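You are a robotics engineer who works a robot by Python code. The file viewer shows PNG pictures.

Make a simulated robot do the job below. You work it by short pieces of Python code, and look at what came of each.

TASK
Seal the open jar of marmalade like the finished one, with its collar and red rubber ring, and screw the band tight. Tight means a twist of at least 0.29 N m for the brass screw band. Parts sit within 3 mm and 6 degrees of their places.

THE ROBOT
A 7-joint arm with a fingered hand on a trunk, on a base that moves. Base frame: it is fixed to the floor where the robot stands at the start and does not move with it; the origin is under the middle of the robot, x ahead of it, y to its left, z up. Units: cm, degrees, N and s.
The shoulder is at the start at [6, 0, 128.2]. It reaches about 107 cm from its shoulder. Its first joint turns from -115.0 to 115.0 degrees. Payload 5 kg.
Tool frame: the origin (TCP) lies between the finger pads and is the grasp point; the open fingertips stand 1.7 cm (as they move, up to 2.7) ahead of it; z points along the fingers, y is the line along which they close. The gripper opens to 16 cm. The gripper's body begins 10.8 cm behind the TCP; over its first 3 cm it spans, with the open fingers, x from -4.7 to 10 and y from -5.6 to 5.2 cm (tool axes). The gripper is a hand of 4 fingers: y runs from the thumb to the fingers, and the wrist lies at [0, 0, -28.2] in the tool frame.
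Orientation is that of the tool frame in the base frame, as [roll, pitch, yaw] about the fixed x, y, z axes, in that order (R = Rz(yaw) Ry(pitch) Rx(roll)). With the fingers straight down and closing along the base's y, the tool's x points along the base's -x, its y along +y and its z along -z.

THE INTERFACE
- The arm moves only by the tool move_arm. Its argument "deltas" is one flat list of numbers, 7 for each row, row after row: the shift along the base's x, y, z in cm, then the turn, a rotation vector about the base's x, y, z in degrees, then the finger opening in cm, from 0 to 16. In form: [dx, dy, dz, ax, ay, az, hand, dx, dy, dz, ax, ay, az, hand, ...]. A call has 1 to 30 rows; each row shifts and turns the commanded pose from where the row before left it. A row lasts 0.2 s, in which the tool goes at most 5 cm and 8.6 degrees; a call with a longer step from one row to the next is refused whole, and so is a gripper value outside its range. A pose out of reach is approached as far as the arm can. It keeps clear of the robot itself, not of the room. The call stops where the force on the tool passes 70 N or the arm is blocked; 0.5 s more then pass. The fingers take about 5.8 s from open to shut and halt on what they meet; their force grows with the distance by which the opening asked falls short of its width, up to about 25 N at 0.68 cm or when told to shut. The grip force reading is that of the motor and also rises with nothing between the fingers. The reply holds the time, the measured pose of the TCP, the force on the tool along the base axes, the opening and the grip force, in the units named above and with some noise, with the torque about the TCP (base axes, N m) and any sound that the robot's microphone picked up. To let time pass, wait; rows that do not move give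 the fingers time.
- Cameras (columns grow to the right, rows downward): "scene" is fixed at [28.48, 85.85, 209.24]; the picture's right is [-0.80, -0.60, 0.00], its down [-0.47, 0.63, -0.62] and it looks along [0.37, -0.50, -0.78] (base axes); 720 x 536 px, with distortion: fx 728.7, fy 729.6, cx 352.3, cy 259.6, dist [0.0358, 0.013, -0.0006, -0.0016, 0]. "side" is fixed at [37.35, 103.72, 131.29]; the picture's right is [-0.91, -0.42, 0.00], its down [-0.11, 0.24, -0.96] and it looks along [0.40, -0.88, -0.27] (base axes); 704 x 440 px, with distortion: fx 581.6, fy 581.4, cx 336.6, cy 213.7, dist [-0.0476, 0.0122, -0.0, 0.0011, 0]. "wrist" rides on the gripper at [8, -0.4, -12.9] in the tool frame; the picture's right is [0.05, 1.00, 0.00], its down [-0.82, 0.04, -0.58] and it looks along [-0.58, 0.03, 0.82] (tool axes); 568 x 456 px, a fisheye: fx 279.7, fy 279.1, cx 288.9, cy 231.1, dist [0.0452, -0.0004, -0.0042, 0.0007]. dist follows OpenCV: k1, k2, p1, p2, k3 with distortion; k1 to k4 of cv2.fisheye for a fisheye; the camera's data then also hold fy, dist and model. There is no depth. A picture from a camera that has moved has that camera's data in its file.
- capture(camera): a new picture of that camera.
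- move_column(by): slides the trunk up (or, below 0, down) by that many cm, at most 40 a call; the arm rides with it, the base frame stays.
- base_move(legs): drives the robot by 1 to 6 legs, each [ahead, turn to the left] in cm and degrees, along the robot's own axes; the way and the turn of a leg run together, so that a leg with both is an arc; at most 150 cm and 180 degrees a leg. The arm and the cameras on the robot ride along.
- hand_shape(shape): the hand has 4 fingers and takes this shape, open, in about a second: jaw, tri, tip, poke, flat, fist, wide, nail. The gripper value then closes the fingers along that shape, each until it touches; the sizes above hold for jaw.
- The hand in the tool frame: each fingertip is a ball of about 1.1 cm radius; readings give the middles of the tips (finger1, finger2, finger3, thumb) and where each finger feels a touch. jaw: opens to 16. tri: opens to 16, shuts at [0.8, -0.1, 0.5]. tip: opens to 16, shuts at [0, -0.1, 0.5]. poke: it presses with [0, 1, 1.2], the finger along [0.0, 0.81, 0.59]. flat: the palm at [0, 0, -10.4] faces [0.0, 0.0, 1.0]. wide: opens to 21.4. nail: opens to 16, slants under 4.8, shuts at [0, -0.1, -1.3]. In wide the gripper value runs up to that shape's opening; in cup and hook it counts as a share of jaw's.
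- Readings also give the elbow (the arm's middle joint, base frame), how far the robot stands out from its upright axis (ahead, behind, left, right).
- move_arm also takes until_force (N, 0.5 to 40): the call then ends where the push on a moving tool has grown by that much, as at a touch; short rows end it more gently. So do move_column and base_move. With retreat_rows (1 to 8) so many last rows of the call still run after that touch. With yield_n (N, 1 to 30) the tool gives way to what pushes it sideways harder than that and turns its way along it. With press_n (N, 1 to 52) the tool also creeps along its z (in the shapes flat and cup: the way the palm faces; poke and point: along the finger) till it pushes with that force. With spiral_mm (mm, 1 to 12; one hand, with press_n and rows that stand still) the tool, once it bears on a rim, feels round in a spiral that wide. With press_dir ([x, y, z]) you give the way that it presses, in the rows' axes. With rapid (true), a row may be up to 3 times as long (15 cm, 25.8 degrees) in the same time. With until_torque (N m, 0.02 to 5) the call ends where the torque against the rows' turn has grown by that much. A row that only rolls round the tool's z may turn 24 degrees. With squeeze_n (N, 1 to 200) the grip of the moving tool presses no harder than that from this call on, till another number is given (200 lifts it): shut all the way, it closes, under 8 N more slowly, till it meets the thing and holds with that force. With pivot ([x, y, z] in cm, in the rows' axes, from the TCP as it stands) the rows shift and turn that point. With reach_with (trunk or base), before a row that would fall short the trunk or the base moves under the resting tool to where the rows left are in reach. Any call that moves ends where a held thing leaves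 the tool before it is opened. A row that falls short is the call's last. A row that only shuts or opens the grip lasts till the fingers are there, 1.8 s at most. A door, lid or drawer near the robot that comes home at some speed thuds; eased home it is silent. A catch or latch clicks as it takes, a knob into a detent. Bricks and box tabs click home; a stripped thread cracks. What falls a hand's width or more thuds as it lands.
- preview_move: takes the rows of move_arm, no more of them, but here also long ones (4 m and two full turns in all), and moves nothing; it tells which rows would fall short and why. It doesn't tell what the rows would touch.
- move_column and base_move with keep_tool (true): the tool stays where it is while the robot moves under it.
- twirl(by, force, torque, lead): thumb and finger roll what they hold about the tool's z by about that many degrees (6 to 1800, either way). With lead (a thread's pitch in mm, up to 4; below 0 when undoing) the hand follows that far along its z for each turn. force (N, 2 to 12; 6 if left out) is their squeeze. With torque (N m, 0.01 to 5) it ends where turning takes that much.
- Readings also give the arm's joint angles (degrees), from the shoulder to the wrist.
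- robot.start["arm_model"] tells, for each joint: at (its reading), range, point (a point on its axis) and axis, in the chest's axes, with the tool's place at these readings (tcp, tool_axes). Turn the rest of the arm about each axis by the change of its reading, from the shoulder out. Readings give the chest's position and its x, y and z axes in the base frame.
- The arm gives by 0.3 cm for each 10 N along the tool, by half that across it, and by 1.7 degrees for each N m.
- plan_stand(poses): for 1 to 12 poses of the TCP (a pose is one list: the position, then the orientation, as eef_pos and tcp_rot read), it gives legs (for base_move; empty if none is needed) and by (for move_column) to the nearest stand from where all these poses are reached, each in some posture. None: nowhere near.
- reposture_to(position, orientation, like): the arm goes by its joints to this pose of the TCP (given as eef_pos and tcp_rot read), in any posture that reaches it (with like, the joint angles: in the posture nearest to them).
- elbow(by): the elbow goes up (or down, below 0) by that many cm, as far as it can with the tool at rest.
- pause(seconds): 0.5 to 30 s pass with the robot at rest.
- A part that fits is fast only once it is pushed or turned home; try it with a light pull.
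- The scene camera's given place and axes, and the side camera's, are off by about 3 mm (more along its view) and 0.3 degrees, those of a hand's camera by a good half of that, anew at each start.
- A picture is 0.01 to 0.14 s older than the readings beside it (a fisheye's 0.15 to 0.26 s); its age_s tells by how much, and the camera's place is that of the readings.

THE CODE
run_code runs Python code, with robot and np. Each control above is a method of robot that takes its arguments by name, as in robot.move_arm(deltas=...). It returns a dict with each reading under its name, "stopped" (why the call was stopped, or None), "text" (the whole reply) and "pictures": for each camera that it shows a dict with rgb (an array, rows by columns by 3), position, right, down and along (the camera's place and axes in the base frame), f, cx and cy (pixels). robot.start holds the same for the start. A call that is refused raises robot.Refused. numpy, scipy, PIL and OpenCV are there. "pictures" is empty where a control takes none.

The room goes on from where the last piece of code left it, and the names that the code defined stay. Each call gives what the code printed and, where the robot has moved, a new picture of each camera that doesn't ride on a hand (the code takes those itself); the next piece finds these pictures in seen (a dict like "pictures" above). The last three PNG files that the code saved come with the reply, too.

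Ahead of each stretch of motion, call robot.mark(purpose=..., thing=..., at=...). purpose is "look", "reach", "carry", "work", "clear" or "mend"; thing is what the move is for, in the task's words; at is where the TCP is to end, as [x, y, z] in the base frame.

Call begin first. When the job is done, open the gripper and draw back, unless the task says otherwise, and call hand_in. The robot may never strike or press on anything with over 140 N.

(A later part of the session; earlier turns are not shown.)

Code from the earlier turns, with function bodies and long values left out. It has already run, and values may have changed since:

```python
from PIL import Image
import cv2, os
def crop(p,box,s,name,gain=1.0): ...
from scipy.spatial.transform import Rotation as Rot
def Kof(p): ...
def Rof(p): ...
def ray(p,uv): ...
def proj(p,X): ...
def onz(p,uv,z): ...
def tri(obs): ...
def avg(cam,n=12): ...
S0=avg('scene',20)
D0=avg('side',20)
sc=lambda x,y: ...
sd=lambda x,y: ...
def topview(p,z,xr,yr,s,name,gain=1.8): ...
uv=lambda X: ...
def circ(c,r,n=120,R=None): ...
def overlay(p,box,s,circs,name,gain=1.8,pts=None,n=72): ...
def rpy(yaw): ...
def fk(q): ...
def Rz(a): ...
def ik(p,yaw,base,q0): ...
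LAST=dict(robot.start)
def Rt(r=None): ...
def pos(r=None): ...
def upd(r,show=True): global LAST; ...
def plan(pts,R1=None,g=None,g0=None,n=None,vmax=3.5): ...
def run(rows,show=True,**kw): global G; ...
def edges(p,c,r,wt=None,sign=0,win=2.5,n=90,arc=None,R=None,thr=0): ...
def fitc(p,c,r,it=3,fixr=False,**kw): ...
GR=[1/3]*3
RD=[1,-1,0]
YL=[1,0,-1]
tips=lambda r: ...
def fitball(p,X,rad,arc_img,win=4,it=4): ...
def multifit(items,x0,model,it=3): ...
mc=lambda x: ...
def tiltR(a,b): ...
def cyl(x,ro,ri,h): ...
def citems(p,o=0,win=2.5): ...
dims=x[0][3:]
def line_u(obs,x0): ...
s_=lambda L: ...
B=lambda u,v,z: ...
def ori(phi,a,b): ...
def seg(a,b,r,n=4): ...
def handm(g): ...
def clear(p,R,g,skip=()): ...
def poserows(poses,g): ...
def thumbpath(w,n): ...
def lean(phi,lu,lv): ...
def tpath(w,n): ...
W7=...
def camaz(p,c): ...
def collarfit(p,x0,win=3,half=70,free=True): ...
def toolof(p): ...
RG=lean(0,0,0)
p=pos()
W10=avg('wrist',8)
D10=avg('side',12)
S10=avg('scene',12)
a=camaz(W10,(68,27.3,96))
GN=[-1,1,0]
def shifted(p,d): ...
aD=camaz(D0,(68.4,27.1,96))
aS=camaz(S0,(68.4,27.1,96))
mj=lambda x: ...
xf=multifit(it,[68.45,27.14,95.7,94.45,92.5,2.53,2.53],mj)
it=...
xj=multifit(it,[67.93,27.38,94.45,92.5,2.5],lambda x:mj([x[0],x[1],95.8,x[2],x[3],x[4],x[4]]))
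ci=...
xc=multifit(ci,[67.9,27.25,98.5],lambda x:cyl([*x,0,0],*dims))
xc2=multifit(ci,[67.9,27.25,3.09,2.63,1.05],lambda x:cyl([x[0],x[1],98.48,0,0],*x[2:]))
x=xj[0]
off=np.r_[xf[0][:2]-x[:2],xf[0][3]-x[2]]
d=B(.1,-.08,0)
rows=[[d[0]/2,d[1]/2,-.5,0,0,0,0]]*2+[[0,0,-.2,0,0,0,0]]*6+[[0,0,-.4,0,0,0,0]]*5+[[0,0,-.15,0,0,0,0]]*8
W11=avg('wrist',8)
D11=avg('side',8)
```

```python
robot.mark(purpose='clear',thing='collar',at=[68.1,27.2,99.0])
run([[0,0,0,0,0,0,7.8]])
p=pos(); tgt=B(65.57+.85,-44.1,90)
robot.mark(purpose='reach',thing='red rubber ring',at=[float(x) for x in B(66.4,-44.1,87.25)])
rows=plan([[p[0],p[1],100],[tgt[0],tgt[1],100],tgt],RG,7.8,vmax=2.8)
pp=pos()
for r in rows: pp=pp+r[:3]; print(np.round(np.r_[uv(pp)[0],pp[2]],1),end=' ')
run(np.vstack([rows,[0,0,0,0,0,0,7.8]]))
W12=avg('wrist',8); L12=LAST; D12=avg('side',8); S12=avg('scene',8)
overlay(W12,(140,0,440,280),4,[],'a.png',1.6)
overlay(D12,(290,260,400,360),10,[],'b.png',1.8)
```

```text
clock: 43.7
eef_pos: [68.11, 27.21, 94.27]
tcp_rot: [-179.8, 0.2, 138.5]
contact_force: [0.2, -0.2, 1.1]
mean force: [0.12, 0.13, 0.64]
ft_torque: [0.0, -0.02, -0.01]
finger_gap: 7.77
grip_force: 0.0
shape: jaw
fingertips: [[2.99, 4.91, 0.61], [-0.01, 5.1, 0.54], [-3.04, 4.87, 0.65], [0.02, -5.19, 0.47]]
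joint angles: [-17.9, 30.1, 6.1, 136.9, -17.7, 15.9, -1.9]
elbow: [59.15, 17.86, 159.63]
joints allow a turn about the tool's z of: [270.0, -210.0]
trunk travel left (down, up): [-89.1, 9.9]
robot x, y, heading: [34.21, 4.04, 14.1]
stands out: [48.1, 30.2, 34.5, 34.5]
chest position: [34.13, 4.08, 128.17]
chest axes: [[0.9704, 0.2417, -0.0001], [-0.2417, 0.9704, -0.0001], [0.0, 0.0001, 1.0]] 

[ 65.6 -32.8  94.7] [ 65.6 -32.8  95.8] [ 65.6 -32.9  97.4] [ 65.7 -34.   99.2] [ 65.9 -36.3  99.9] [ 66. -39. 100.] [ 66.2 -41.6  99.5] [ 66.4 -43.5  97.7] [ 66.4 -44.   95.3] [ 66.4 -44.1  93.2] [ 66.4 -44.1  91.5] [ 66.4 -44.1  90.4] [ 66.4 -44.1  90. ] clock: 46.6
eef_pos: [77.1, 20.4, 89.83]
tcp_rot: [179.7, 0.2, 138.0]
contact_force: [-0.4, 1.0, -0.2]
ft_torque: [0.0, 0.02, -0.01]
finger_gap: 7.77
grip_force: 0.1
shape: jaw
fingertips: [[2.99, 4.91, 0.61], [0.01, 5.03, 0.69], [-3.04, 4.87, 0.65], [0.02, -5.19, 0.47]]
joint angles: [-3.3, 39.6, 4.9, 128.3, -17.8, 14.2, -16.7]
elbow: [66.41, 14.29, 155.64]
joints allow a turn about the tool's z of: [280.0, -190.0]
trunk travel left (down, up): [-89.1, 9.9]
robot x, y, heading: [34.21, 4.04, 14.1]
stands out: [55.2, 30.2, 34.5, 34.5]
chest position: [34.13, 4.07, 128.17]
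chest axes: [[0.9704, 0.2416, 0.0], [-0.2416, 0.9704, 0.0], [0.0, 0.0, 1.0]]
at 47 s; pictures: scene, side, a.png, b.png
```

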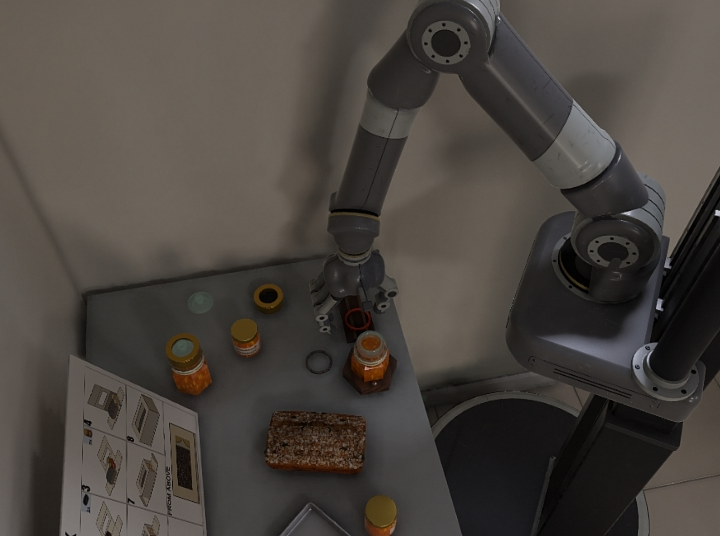

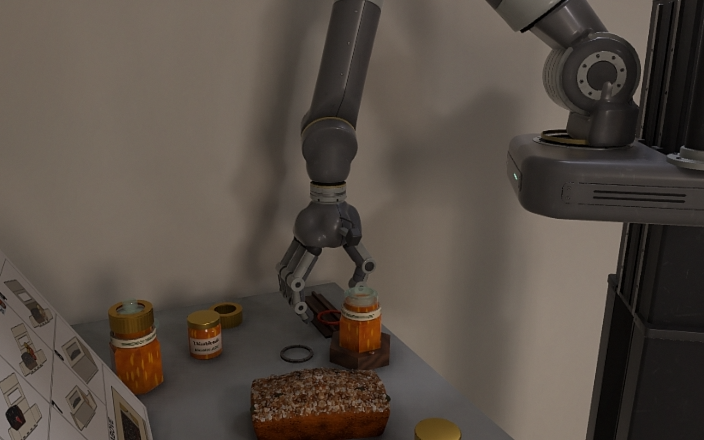

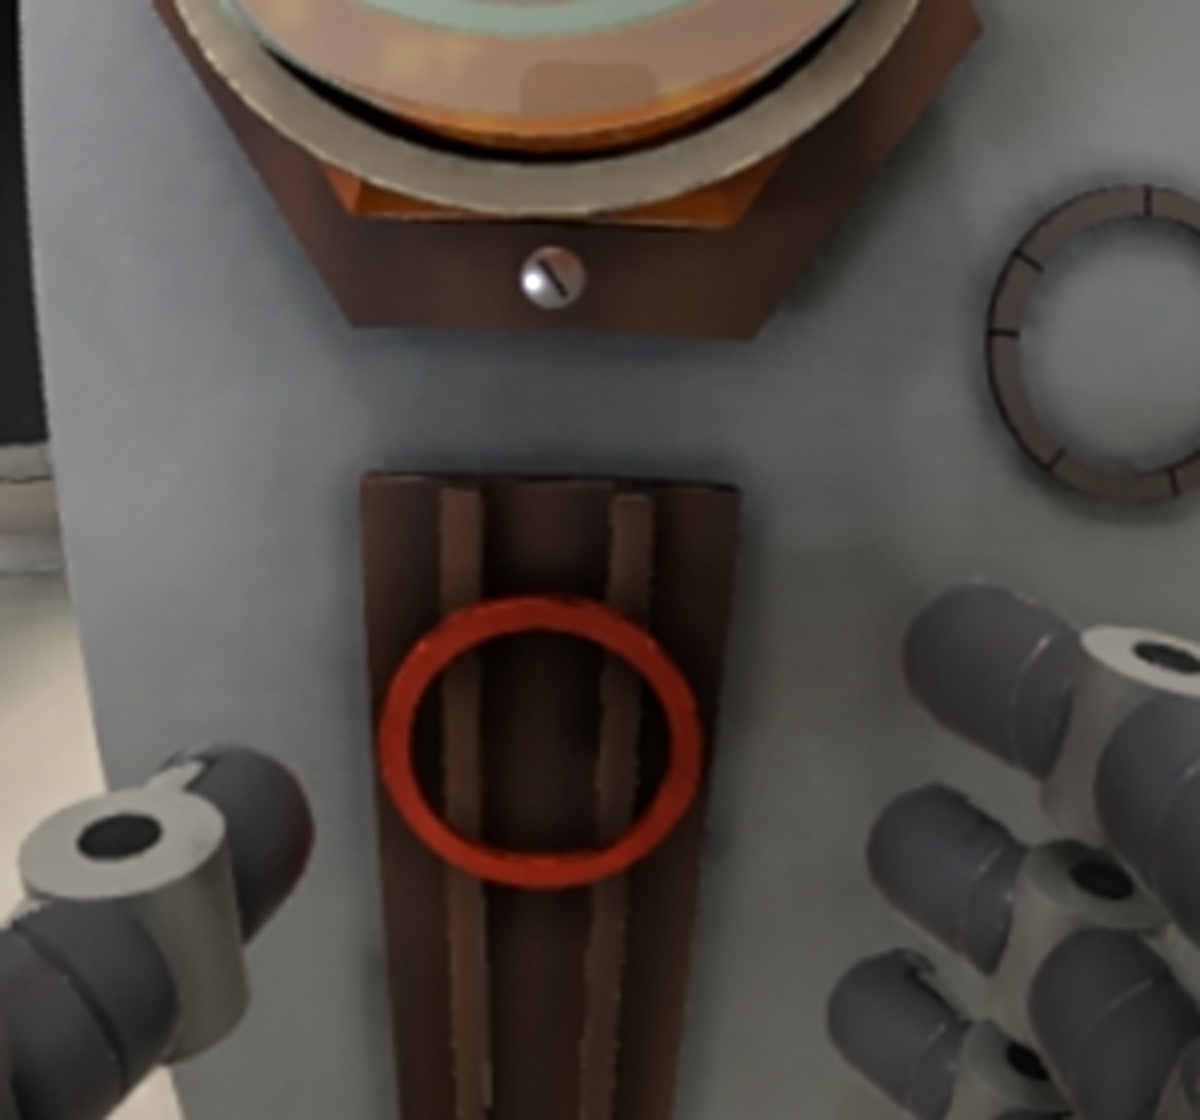

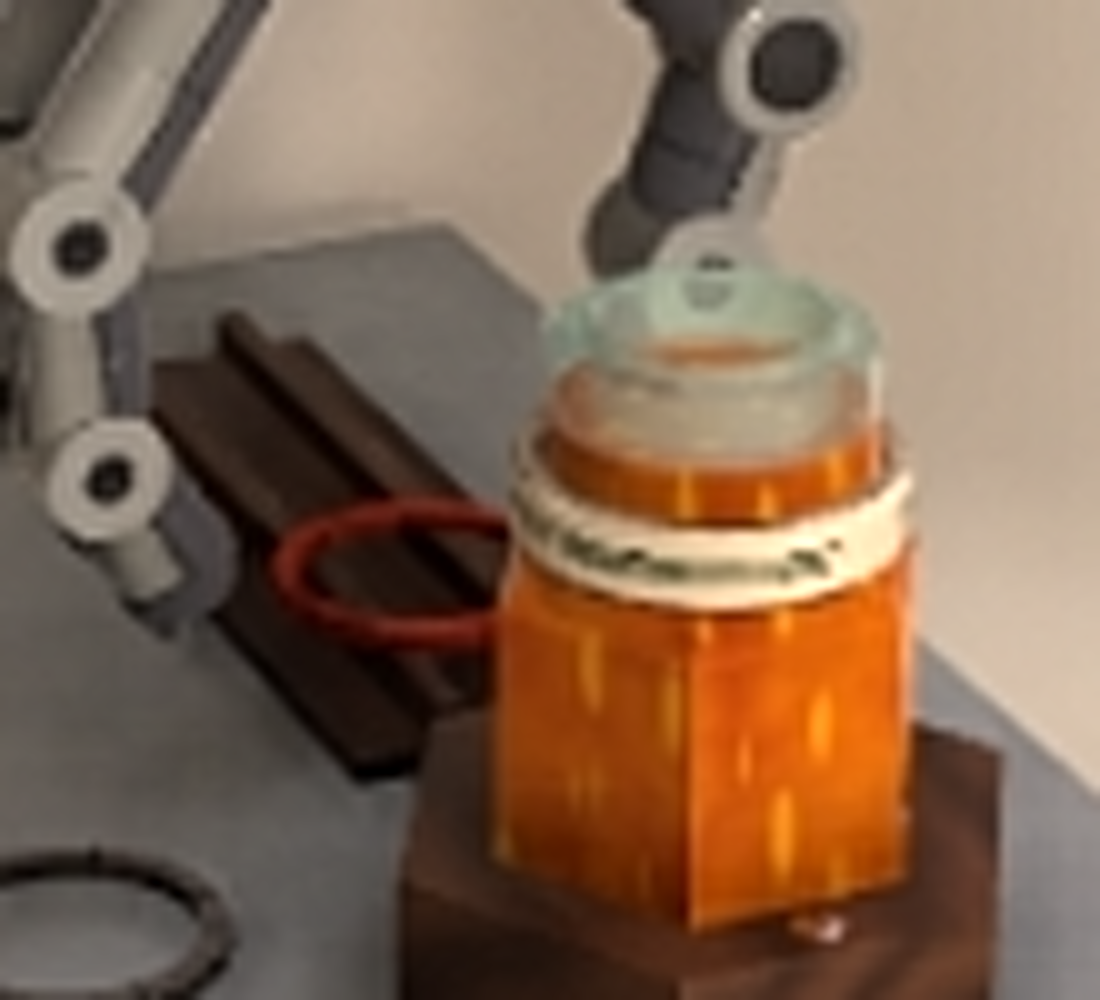

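```python
def ritems(p,c,o=0,win=3,half=75):
    a=camaz(p,c); nr=[(a-half,a+half)]; fr=[(a+180-half,a+180+half)]; k=dict(wt=RD,win=win,thr=4)
    return [(p,o,dict(sign=-1,arc=fr,**k)),(p,o+1,dict(sign=1,arc=nr,**k)),(p,o+2,dict(sign=-1,arc=[(a-60,a+60)],**k)),(p,o+3,dict(sign=1,arc=fr,**k))]
c0=[76.45,19.6,86.7]
for nm,p in (('W12',W12),('W7',W7)):
    x=multifit(ritems(p,c0),[76.45,19.6,2.6,2.15,.35],lambda x:cyl([x[0],x[1],86.7,0,0],*x[2:]));print(nm,x,uv(np.r_[x[0][:2],0]))
    if nm=='W12': xr=x[0]
print('tool',uv(toolof(W12)[0]),toolof(W12)[0],uv(pos()))
w_=lambda L:[(140+(x+.5)/4-.5,(y+.5)/4-.5) for x,y in L]
print('rails',uv(onz(W12,w_([(441,550),(481,550),(611,555),(651,555)]),86.3)),'plate',uv(onz(W12,w_([(361,476),(741,490)]),85.4)))
a=camaz(W11,(68,27.3,96))
it=[(W11,0,dict(wt=GN,sign=-1,arc=[(a+95,a+265)],win=2.5)),(W10,0,dict(wt=GN,sign=-1,arc=[(a+100,a+260)],win=2.5)),
    (W11,1,dict(wt=[0,0,1],sign=-1,arc=[(a-42,a+48)],win=3)),(W10,1,dict(wt=[0,0,1],sign=-1,arc=[(a-35,a+35)],win=3))]
xj=multifit(it,[68.0,27.3,95.7,94.3,2.5],lambda x:mj([x[0],x[1],x[2],x[3],92.5,x[4],x[4]]));print(xj,uv(np.r_[xj[0][:2],0]))
J=xj[0]
overlay(W11,(230,160,350,275),9,[((J[0],J[1],J[2]),J[4]),((J[0],J[1],J[3]),J[4]),((J[0],J[1],J[2]),2.05),((J[0],J[1],J[2]+.3),1.85)],'a.png',1.6)
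im=W11['rgb'][160:275,230:350]; g=(im[...,1]-im[...,0]); g=cv2.resize(g,None,fx=9,fy=9,interpolation=cv2.INTER_CUBIC)
Image.fromarray(np.clip((g+25)*5,0,255).astype(np.uint8)).save('b.png')
im=D0['rgb'][280:312,340:384]; g=(im[...,1]-im[...,0]); g=cv2.resize(g,None,fx=22,fy=22,interpolation=cv2.INTER_CUBIC)
Image.fromarray(np.clip((g+25)*6,0,255).astype(np.uint8)).save('c.png')
```

```text
W12 (array([76.507, 19.592,  2.591,  2.104,  0.118]), 0.393, [38, 38, 30, 38]) [[ 65.486 -44.145]]
W7 (array([76.505, 19.569,  2.642,  2.151, -0.012]), 0.255, [37, 37, 30, 37]) [[ 65.467 -44.159]]
tool [[ 66.476 -44.155]] [77.172 20.326 89.914] [[ 66.484 -44.051]]
rails [[ 63.92  -40.963]
 [ 64.526 -40.95 ]
 [ 66.481 -40.96 ]
 [ 67.082 -40.93 ]] plate [[ 62.559 -40.019]
 [ 68.471 -40.037]]
(array([67.731, 27.414, 96.228, 95.052,  2.43 ]), 0.761, [42, 37, 22, 17]) [[ 65.498 -32.39 ]]
at 47 s; pictures: a.png, b.png, c.png
```

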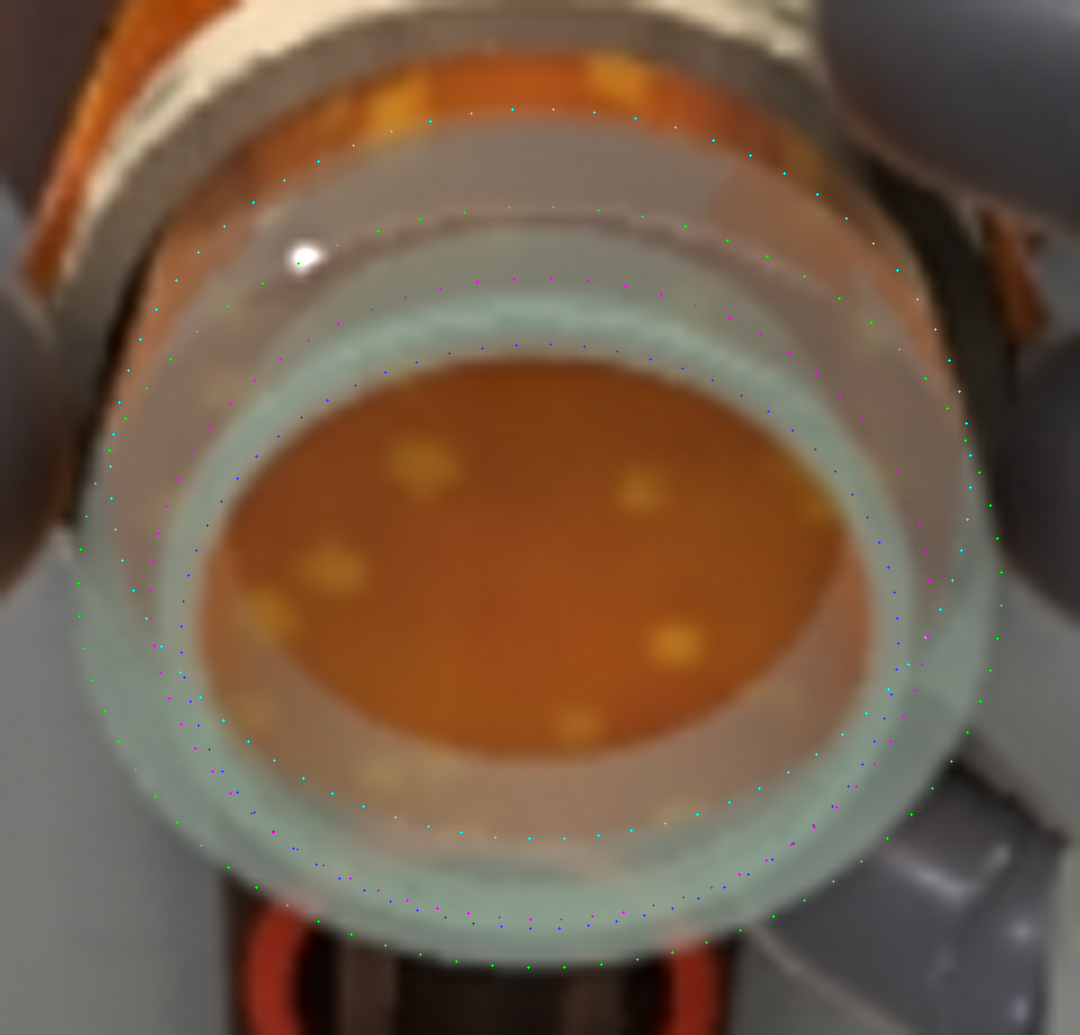

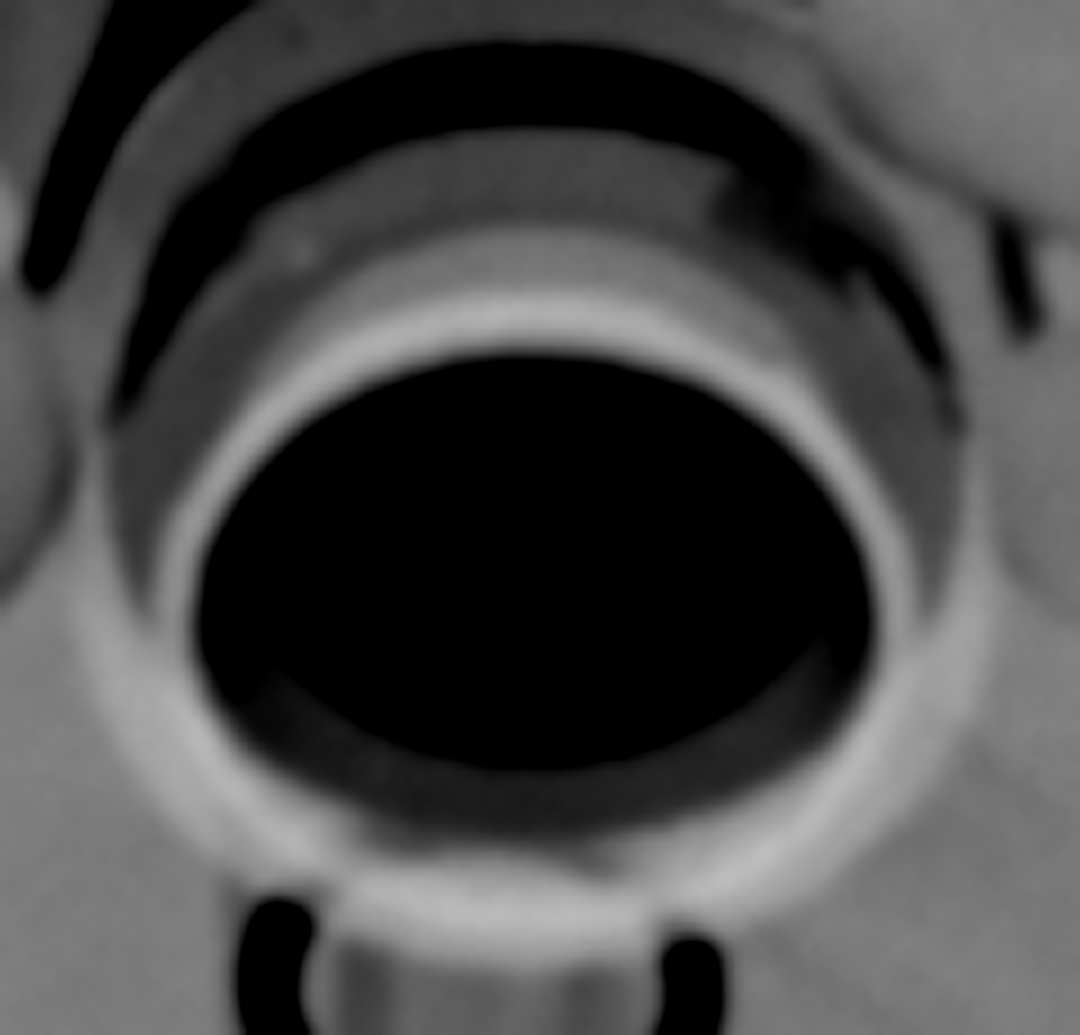

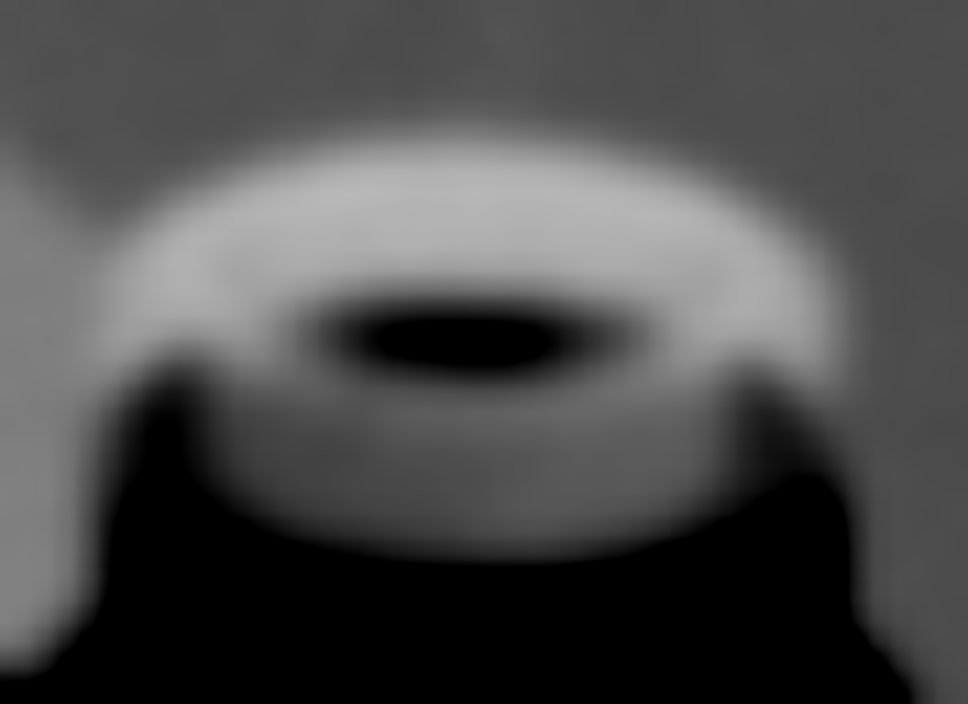

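```python
RR_=lean(0,-1.5,0); t,_=toolof(W12)
run(plan([pos()+[0,0,87.17-t[2]]],RR_,7.8,n=7),until_force=3)
run([[0,0,0,0,0,0,0]]*3,squeeze_n=4)
W13=avg('wrist',8); L13=LAST; D13=avg('side',8)
overlay(W13,(150,100,430,300),4,[],'a.png',1.6)
overlay(D13,(270,260,380,360),10,[],'b.png',1.8)
```

```text
clock: 48.4
eef_pos: [76.92, 20.35, 87.28]
tcp_rot: [178.8, -0.2, 138.5]
contact_force: [0.4, -0.4, 0.0]
ft_torque: [0.02, 0.01, 0.02]
finger_gap: 7.77
grip_force: 0.1
shape: jaw
fingertips: [[2.99, 4.91, 0.61], [0.01, 5.03, 0.69], [-3.04, 4.87, 0.65], [0.02, -5.19, 0.47]]
joint angles: [-3.1, 43.4, 4.2, 127.9, -17.3, 9.3, -15.9]
elbow: [67.9, 14.49, 153.6]
joints allow a turn about the tool's z of: [280.0, -200.0]
trunk travel left (down, up): [-89.1, 9.9]
robot x, y, heading: [34.21, 4.04, 14.1]
stands out: [55.0, 30.2, 34.5, 34.5]
chest position: [34.12, 4.07, 128.17]
chest axes: [[0.9704, 0.2417, 0.0], [-0.2417, 0.9704, 0.0], [0.0, 0.0, 1.0]] 

clock: 51.2
eef_pos: [77.16, 20.35, 87.39]
tcp_rot: [178.5, -0.2, 138.5]
contact_force: [2.3, 1.5, 1.7]
mean force: [0.33, 0.43, 0.52]
ft_torque: [0.06, -0.07, -0.01]
finger_gap: 4.09
grip_force: 3.9
shape: jaw
fingertips: [[2.99, 2.32, 0.55], [-0.05, 3.53, 0.61], [-2.96, 2.14, 0.63], [-0.03, -3.67, 0.44]]
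touch: [[3.59, 2.24, 1.94], [0.09, 2.67, 0.72], [-3.22, 1.82, 1.74], [-0.14, -2.55, 0.35]]
joint angles: [-3.2, 43.4, 4.2, 127.9, -17.3, 9.1, -15.8]
elbow: [67.88, 14.61, 153.81]
joints allow a turn about the tool's z of: [280.0, -200.0]
trunk travel left (down, up): [-89.1, 9.9]
robot x, y, heading: [34.21, 4.04, 14.1]
stands out: [53.9, 30.2, 34.5, 34.5]
chest position: [34.13, 4.09, 128.17]
chest axes: [[0.9703, 0.2417, -0.0001], [-0.2417, 0.9703, -0.0002], [0.0, 0.0002, 1.0]]
at 51 s; pictures: scene, side, a.png, b.png
```

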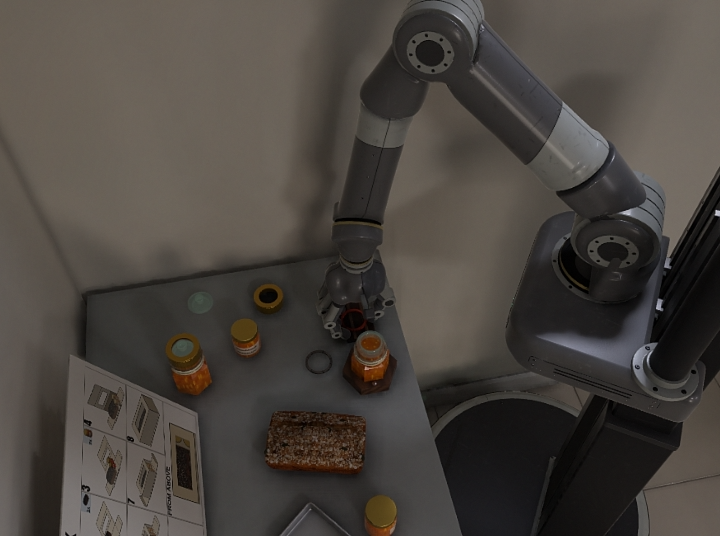

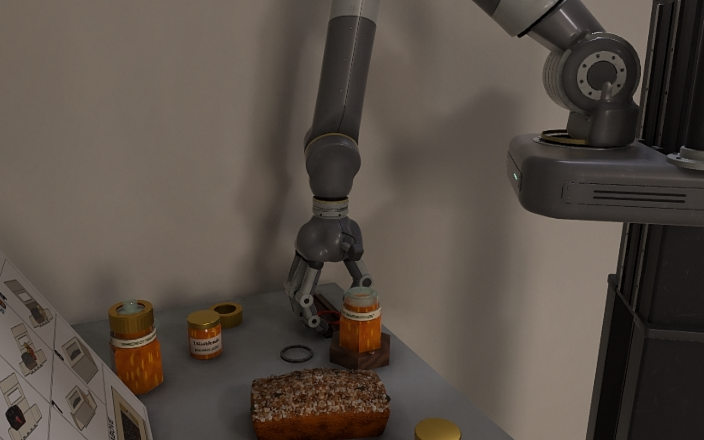

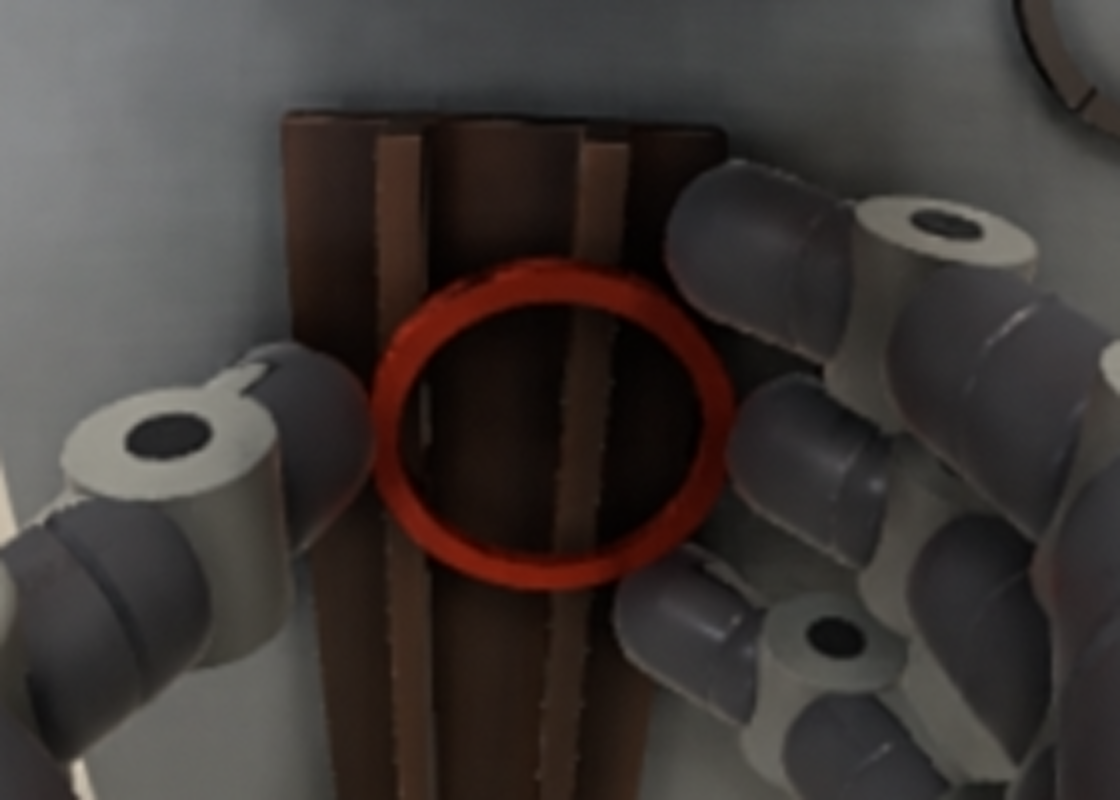

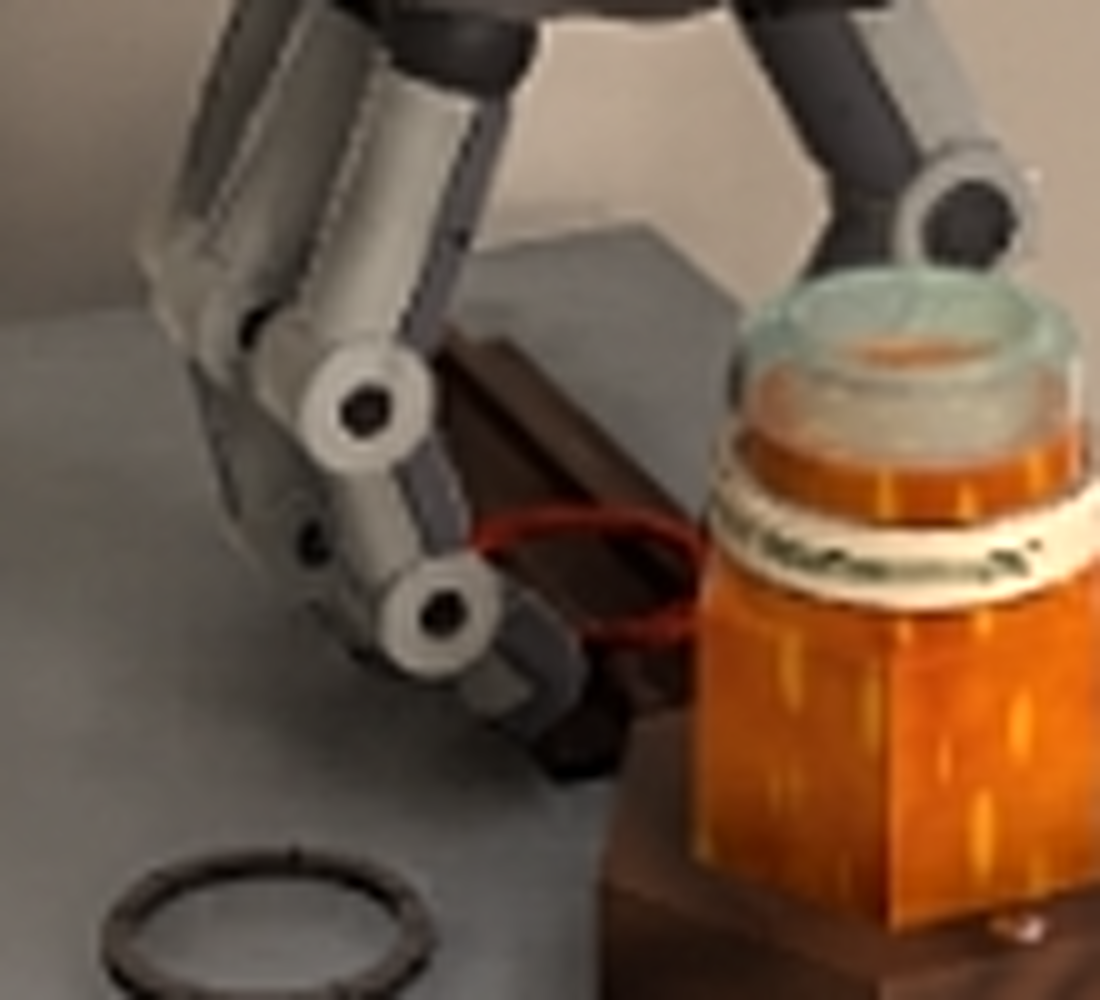

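```python
robot.mark(purpose='carry',thing='red rubber ring',at=[68.1,27.3,96.4])
run([[0,0,.12,0,0,0,0]]*3+[[0,0,.2,0,0,0,0]]*3+[[0,0,0,0,0,0,0]])
W14=avg('wrist',8); L14=LAST; D14=avg('side',8)
overlay(W14,(150,100,430,300),4,[],'a.png',1.6)
overlay(D14,(270,260,380,360),10,[],'b.png',1.8)
```

```text
clock: 52.7
eef_pos: [77.11, 20.49, 88.24]
tcp_rot: [178.7, -0.2, 138.6]
contact_force: [0.5, -0.1, -0.4]
ft_torque: [0.03, 0.0, -0.01]
finger_gap: 4.03
grip_force: 3.9
shape: jaw
fingertips: [[2.97, 2.11, 0.66], [-0.05, 3.53, 0.61], [-2.96, 2.14, 0.63], [-0.03, -3.67, 0.44]]
touch: [-, [0.1, 2.54, 0.58], -, [-0.12, -2.58, 0.44]]
joint angles: [-2.7, 42.0, 4.7, 128.2, -17.5, 10.6, -16.4]
elbow: [67.31, 14.19, 154.57]
joints allow a turn about the tool's z of: [280.0, -200.0]
trunk travel left (down, up): [-89.1, 9.9]
robot x, y, heading: [34.21, 4.04, 14.1]
stands out: [53.9, 30.2, 34.5, 34.5]
chest position: [34.12, 4.07, 128.17]
chest axes: [[0.9704, 0.2417, 0.0], [-0.2417, 0.9704, 0.0], [0.0, 0.0, 1.0]]
at 53 s; pictures: scene, side, a.png, b.png
```

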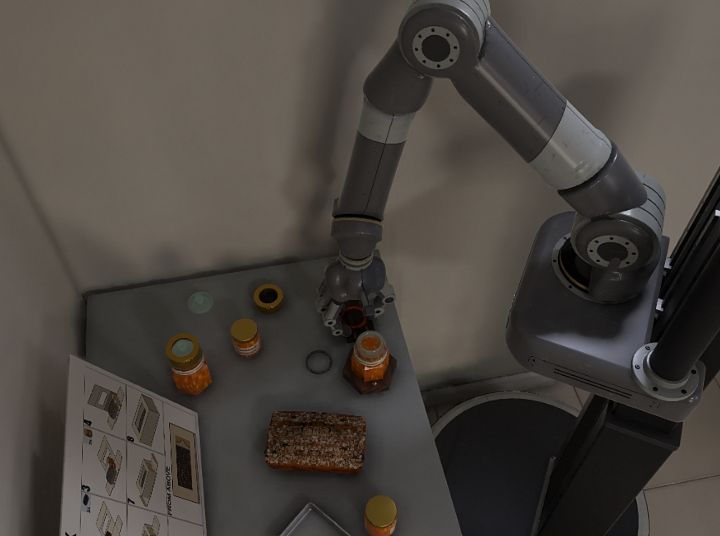

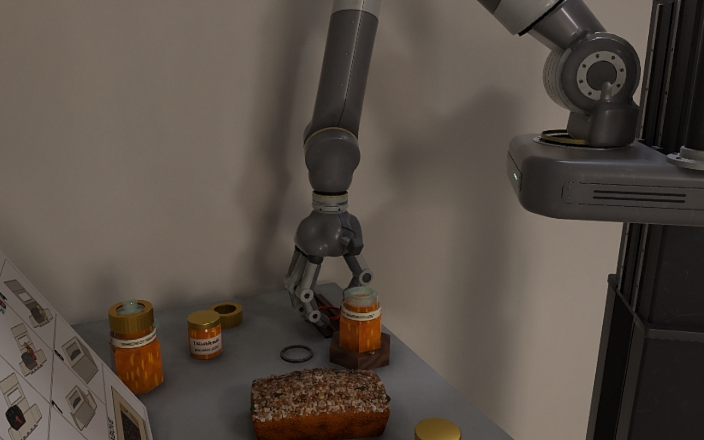

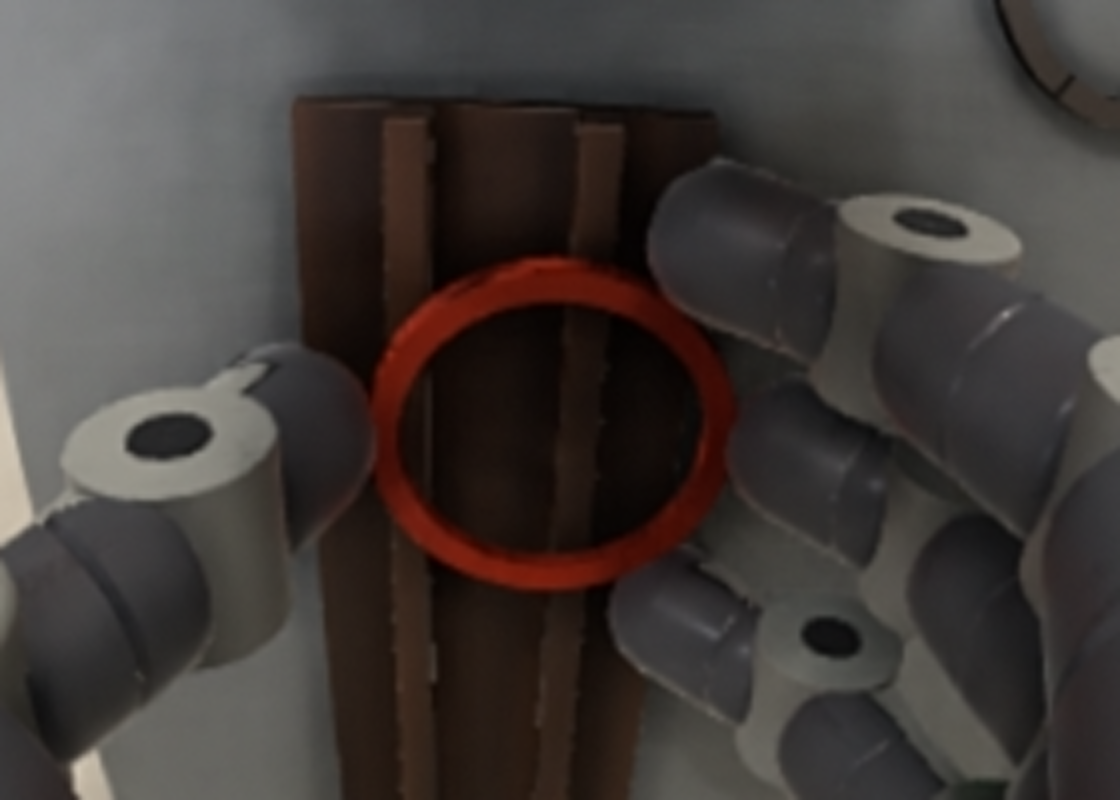

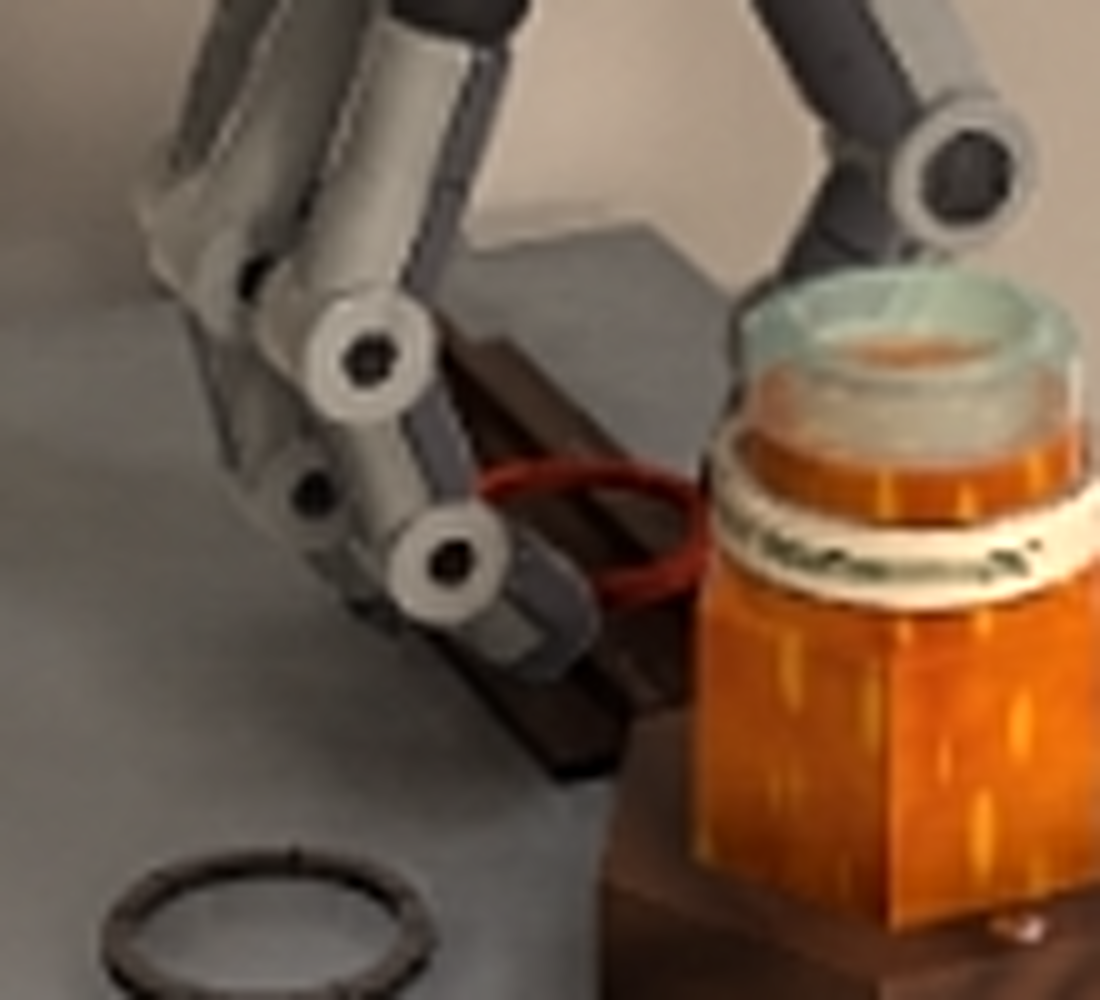

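```python
p=pos()
rows=plan([[p[0],p[1],100],[68.1,27.25,100.2],[68.1,27.25,97.6]],RR_,vmax=2.5)
run(np.vstack([rows,[[0,0,0,0,0,0,0]]*2]))
W15=avg('wrist',10); L15=LAST; D15=avg('side',14); S15=avg('scene',14)
overlay(W15,(220,130,360,270),8,[],'a.png',1.6)
overlay(D15,(325,255,400,325),13,[],'b.png',1.8)
overlay(S15,(335,305,410,375),13,[],'c.png',1.8)
```

```text
clock: 56.0
eef_pos: [68.05, 27.16, 97.59]
tcp_rot: [178.5, -0.1, 138.5]
contact_force: [-0.4, 0.2, 0.4]
mean force: [0.25, -0.02, -0.31]
ft_torque: [-0.01, -0.01, 0.01]
finger_gap: 4.02
grip_force: 4.1
shape: jaw
fingertips: [[2.97, 2.11, 0.66], [-0.05, 3.53, 0.61], [-2.96, 2.14, 0.63], [-0.03, -3.67, 0.44]]
touch: [-, [0.12, 2.69, 0.65], -, [-0.15, -2.57, 0.37]]
joint angles: [-14.1, 23.9, 9.7, 138.9, -17.3, 19.0, -4.4]
elbow: [56.6, 15.3, 161.92]
joints allow a turn about the tool's z of: [270.0, -210.0]
trunk travel left (down, up): [-89.1, 9.9]
robot x, y, heading: [34.21, 4.04, 14.1]
stands out: [46.7, 30.2, 34.5, 34.5]
chest position: [34.12, 4.07, 128.17]
chest axes: [[0.9704, 0.2417, 0.0], [-0.2417, 0.9704, 0.0], [0.0, 0.0, 1.0]]
at 56 s; pictures: scene, side, a.png, b.png, c.png
```

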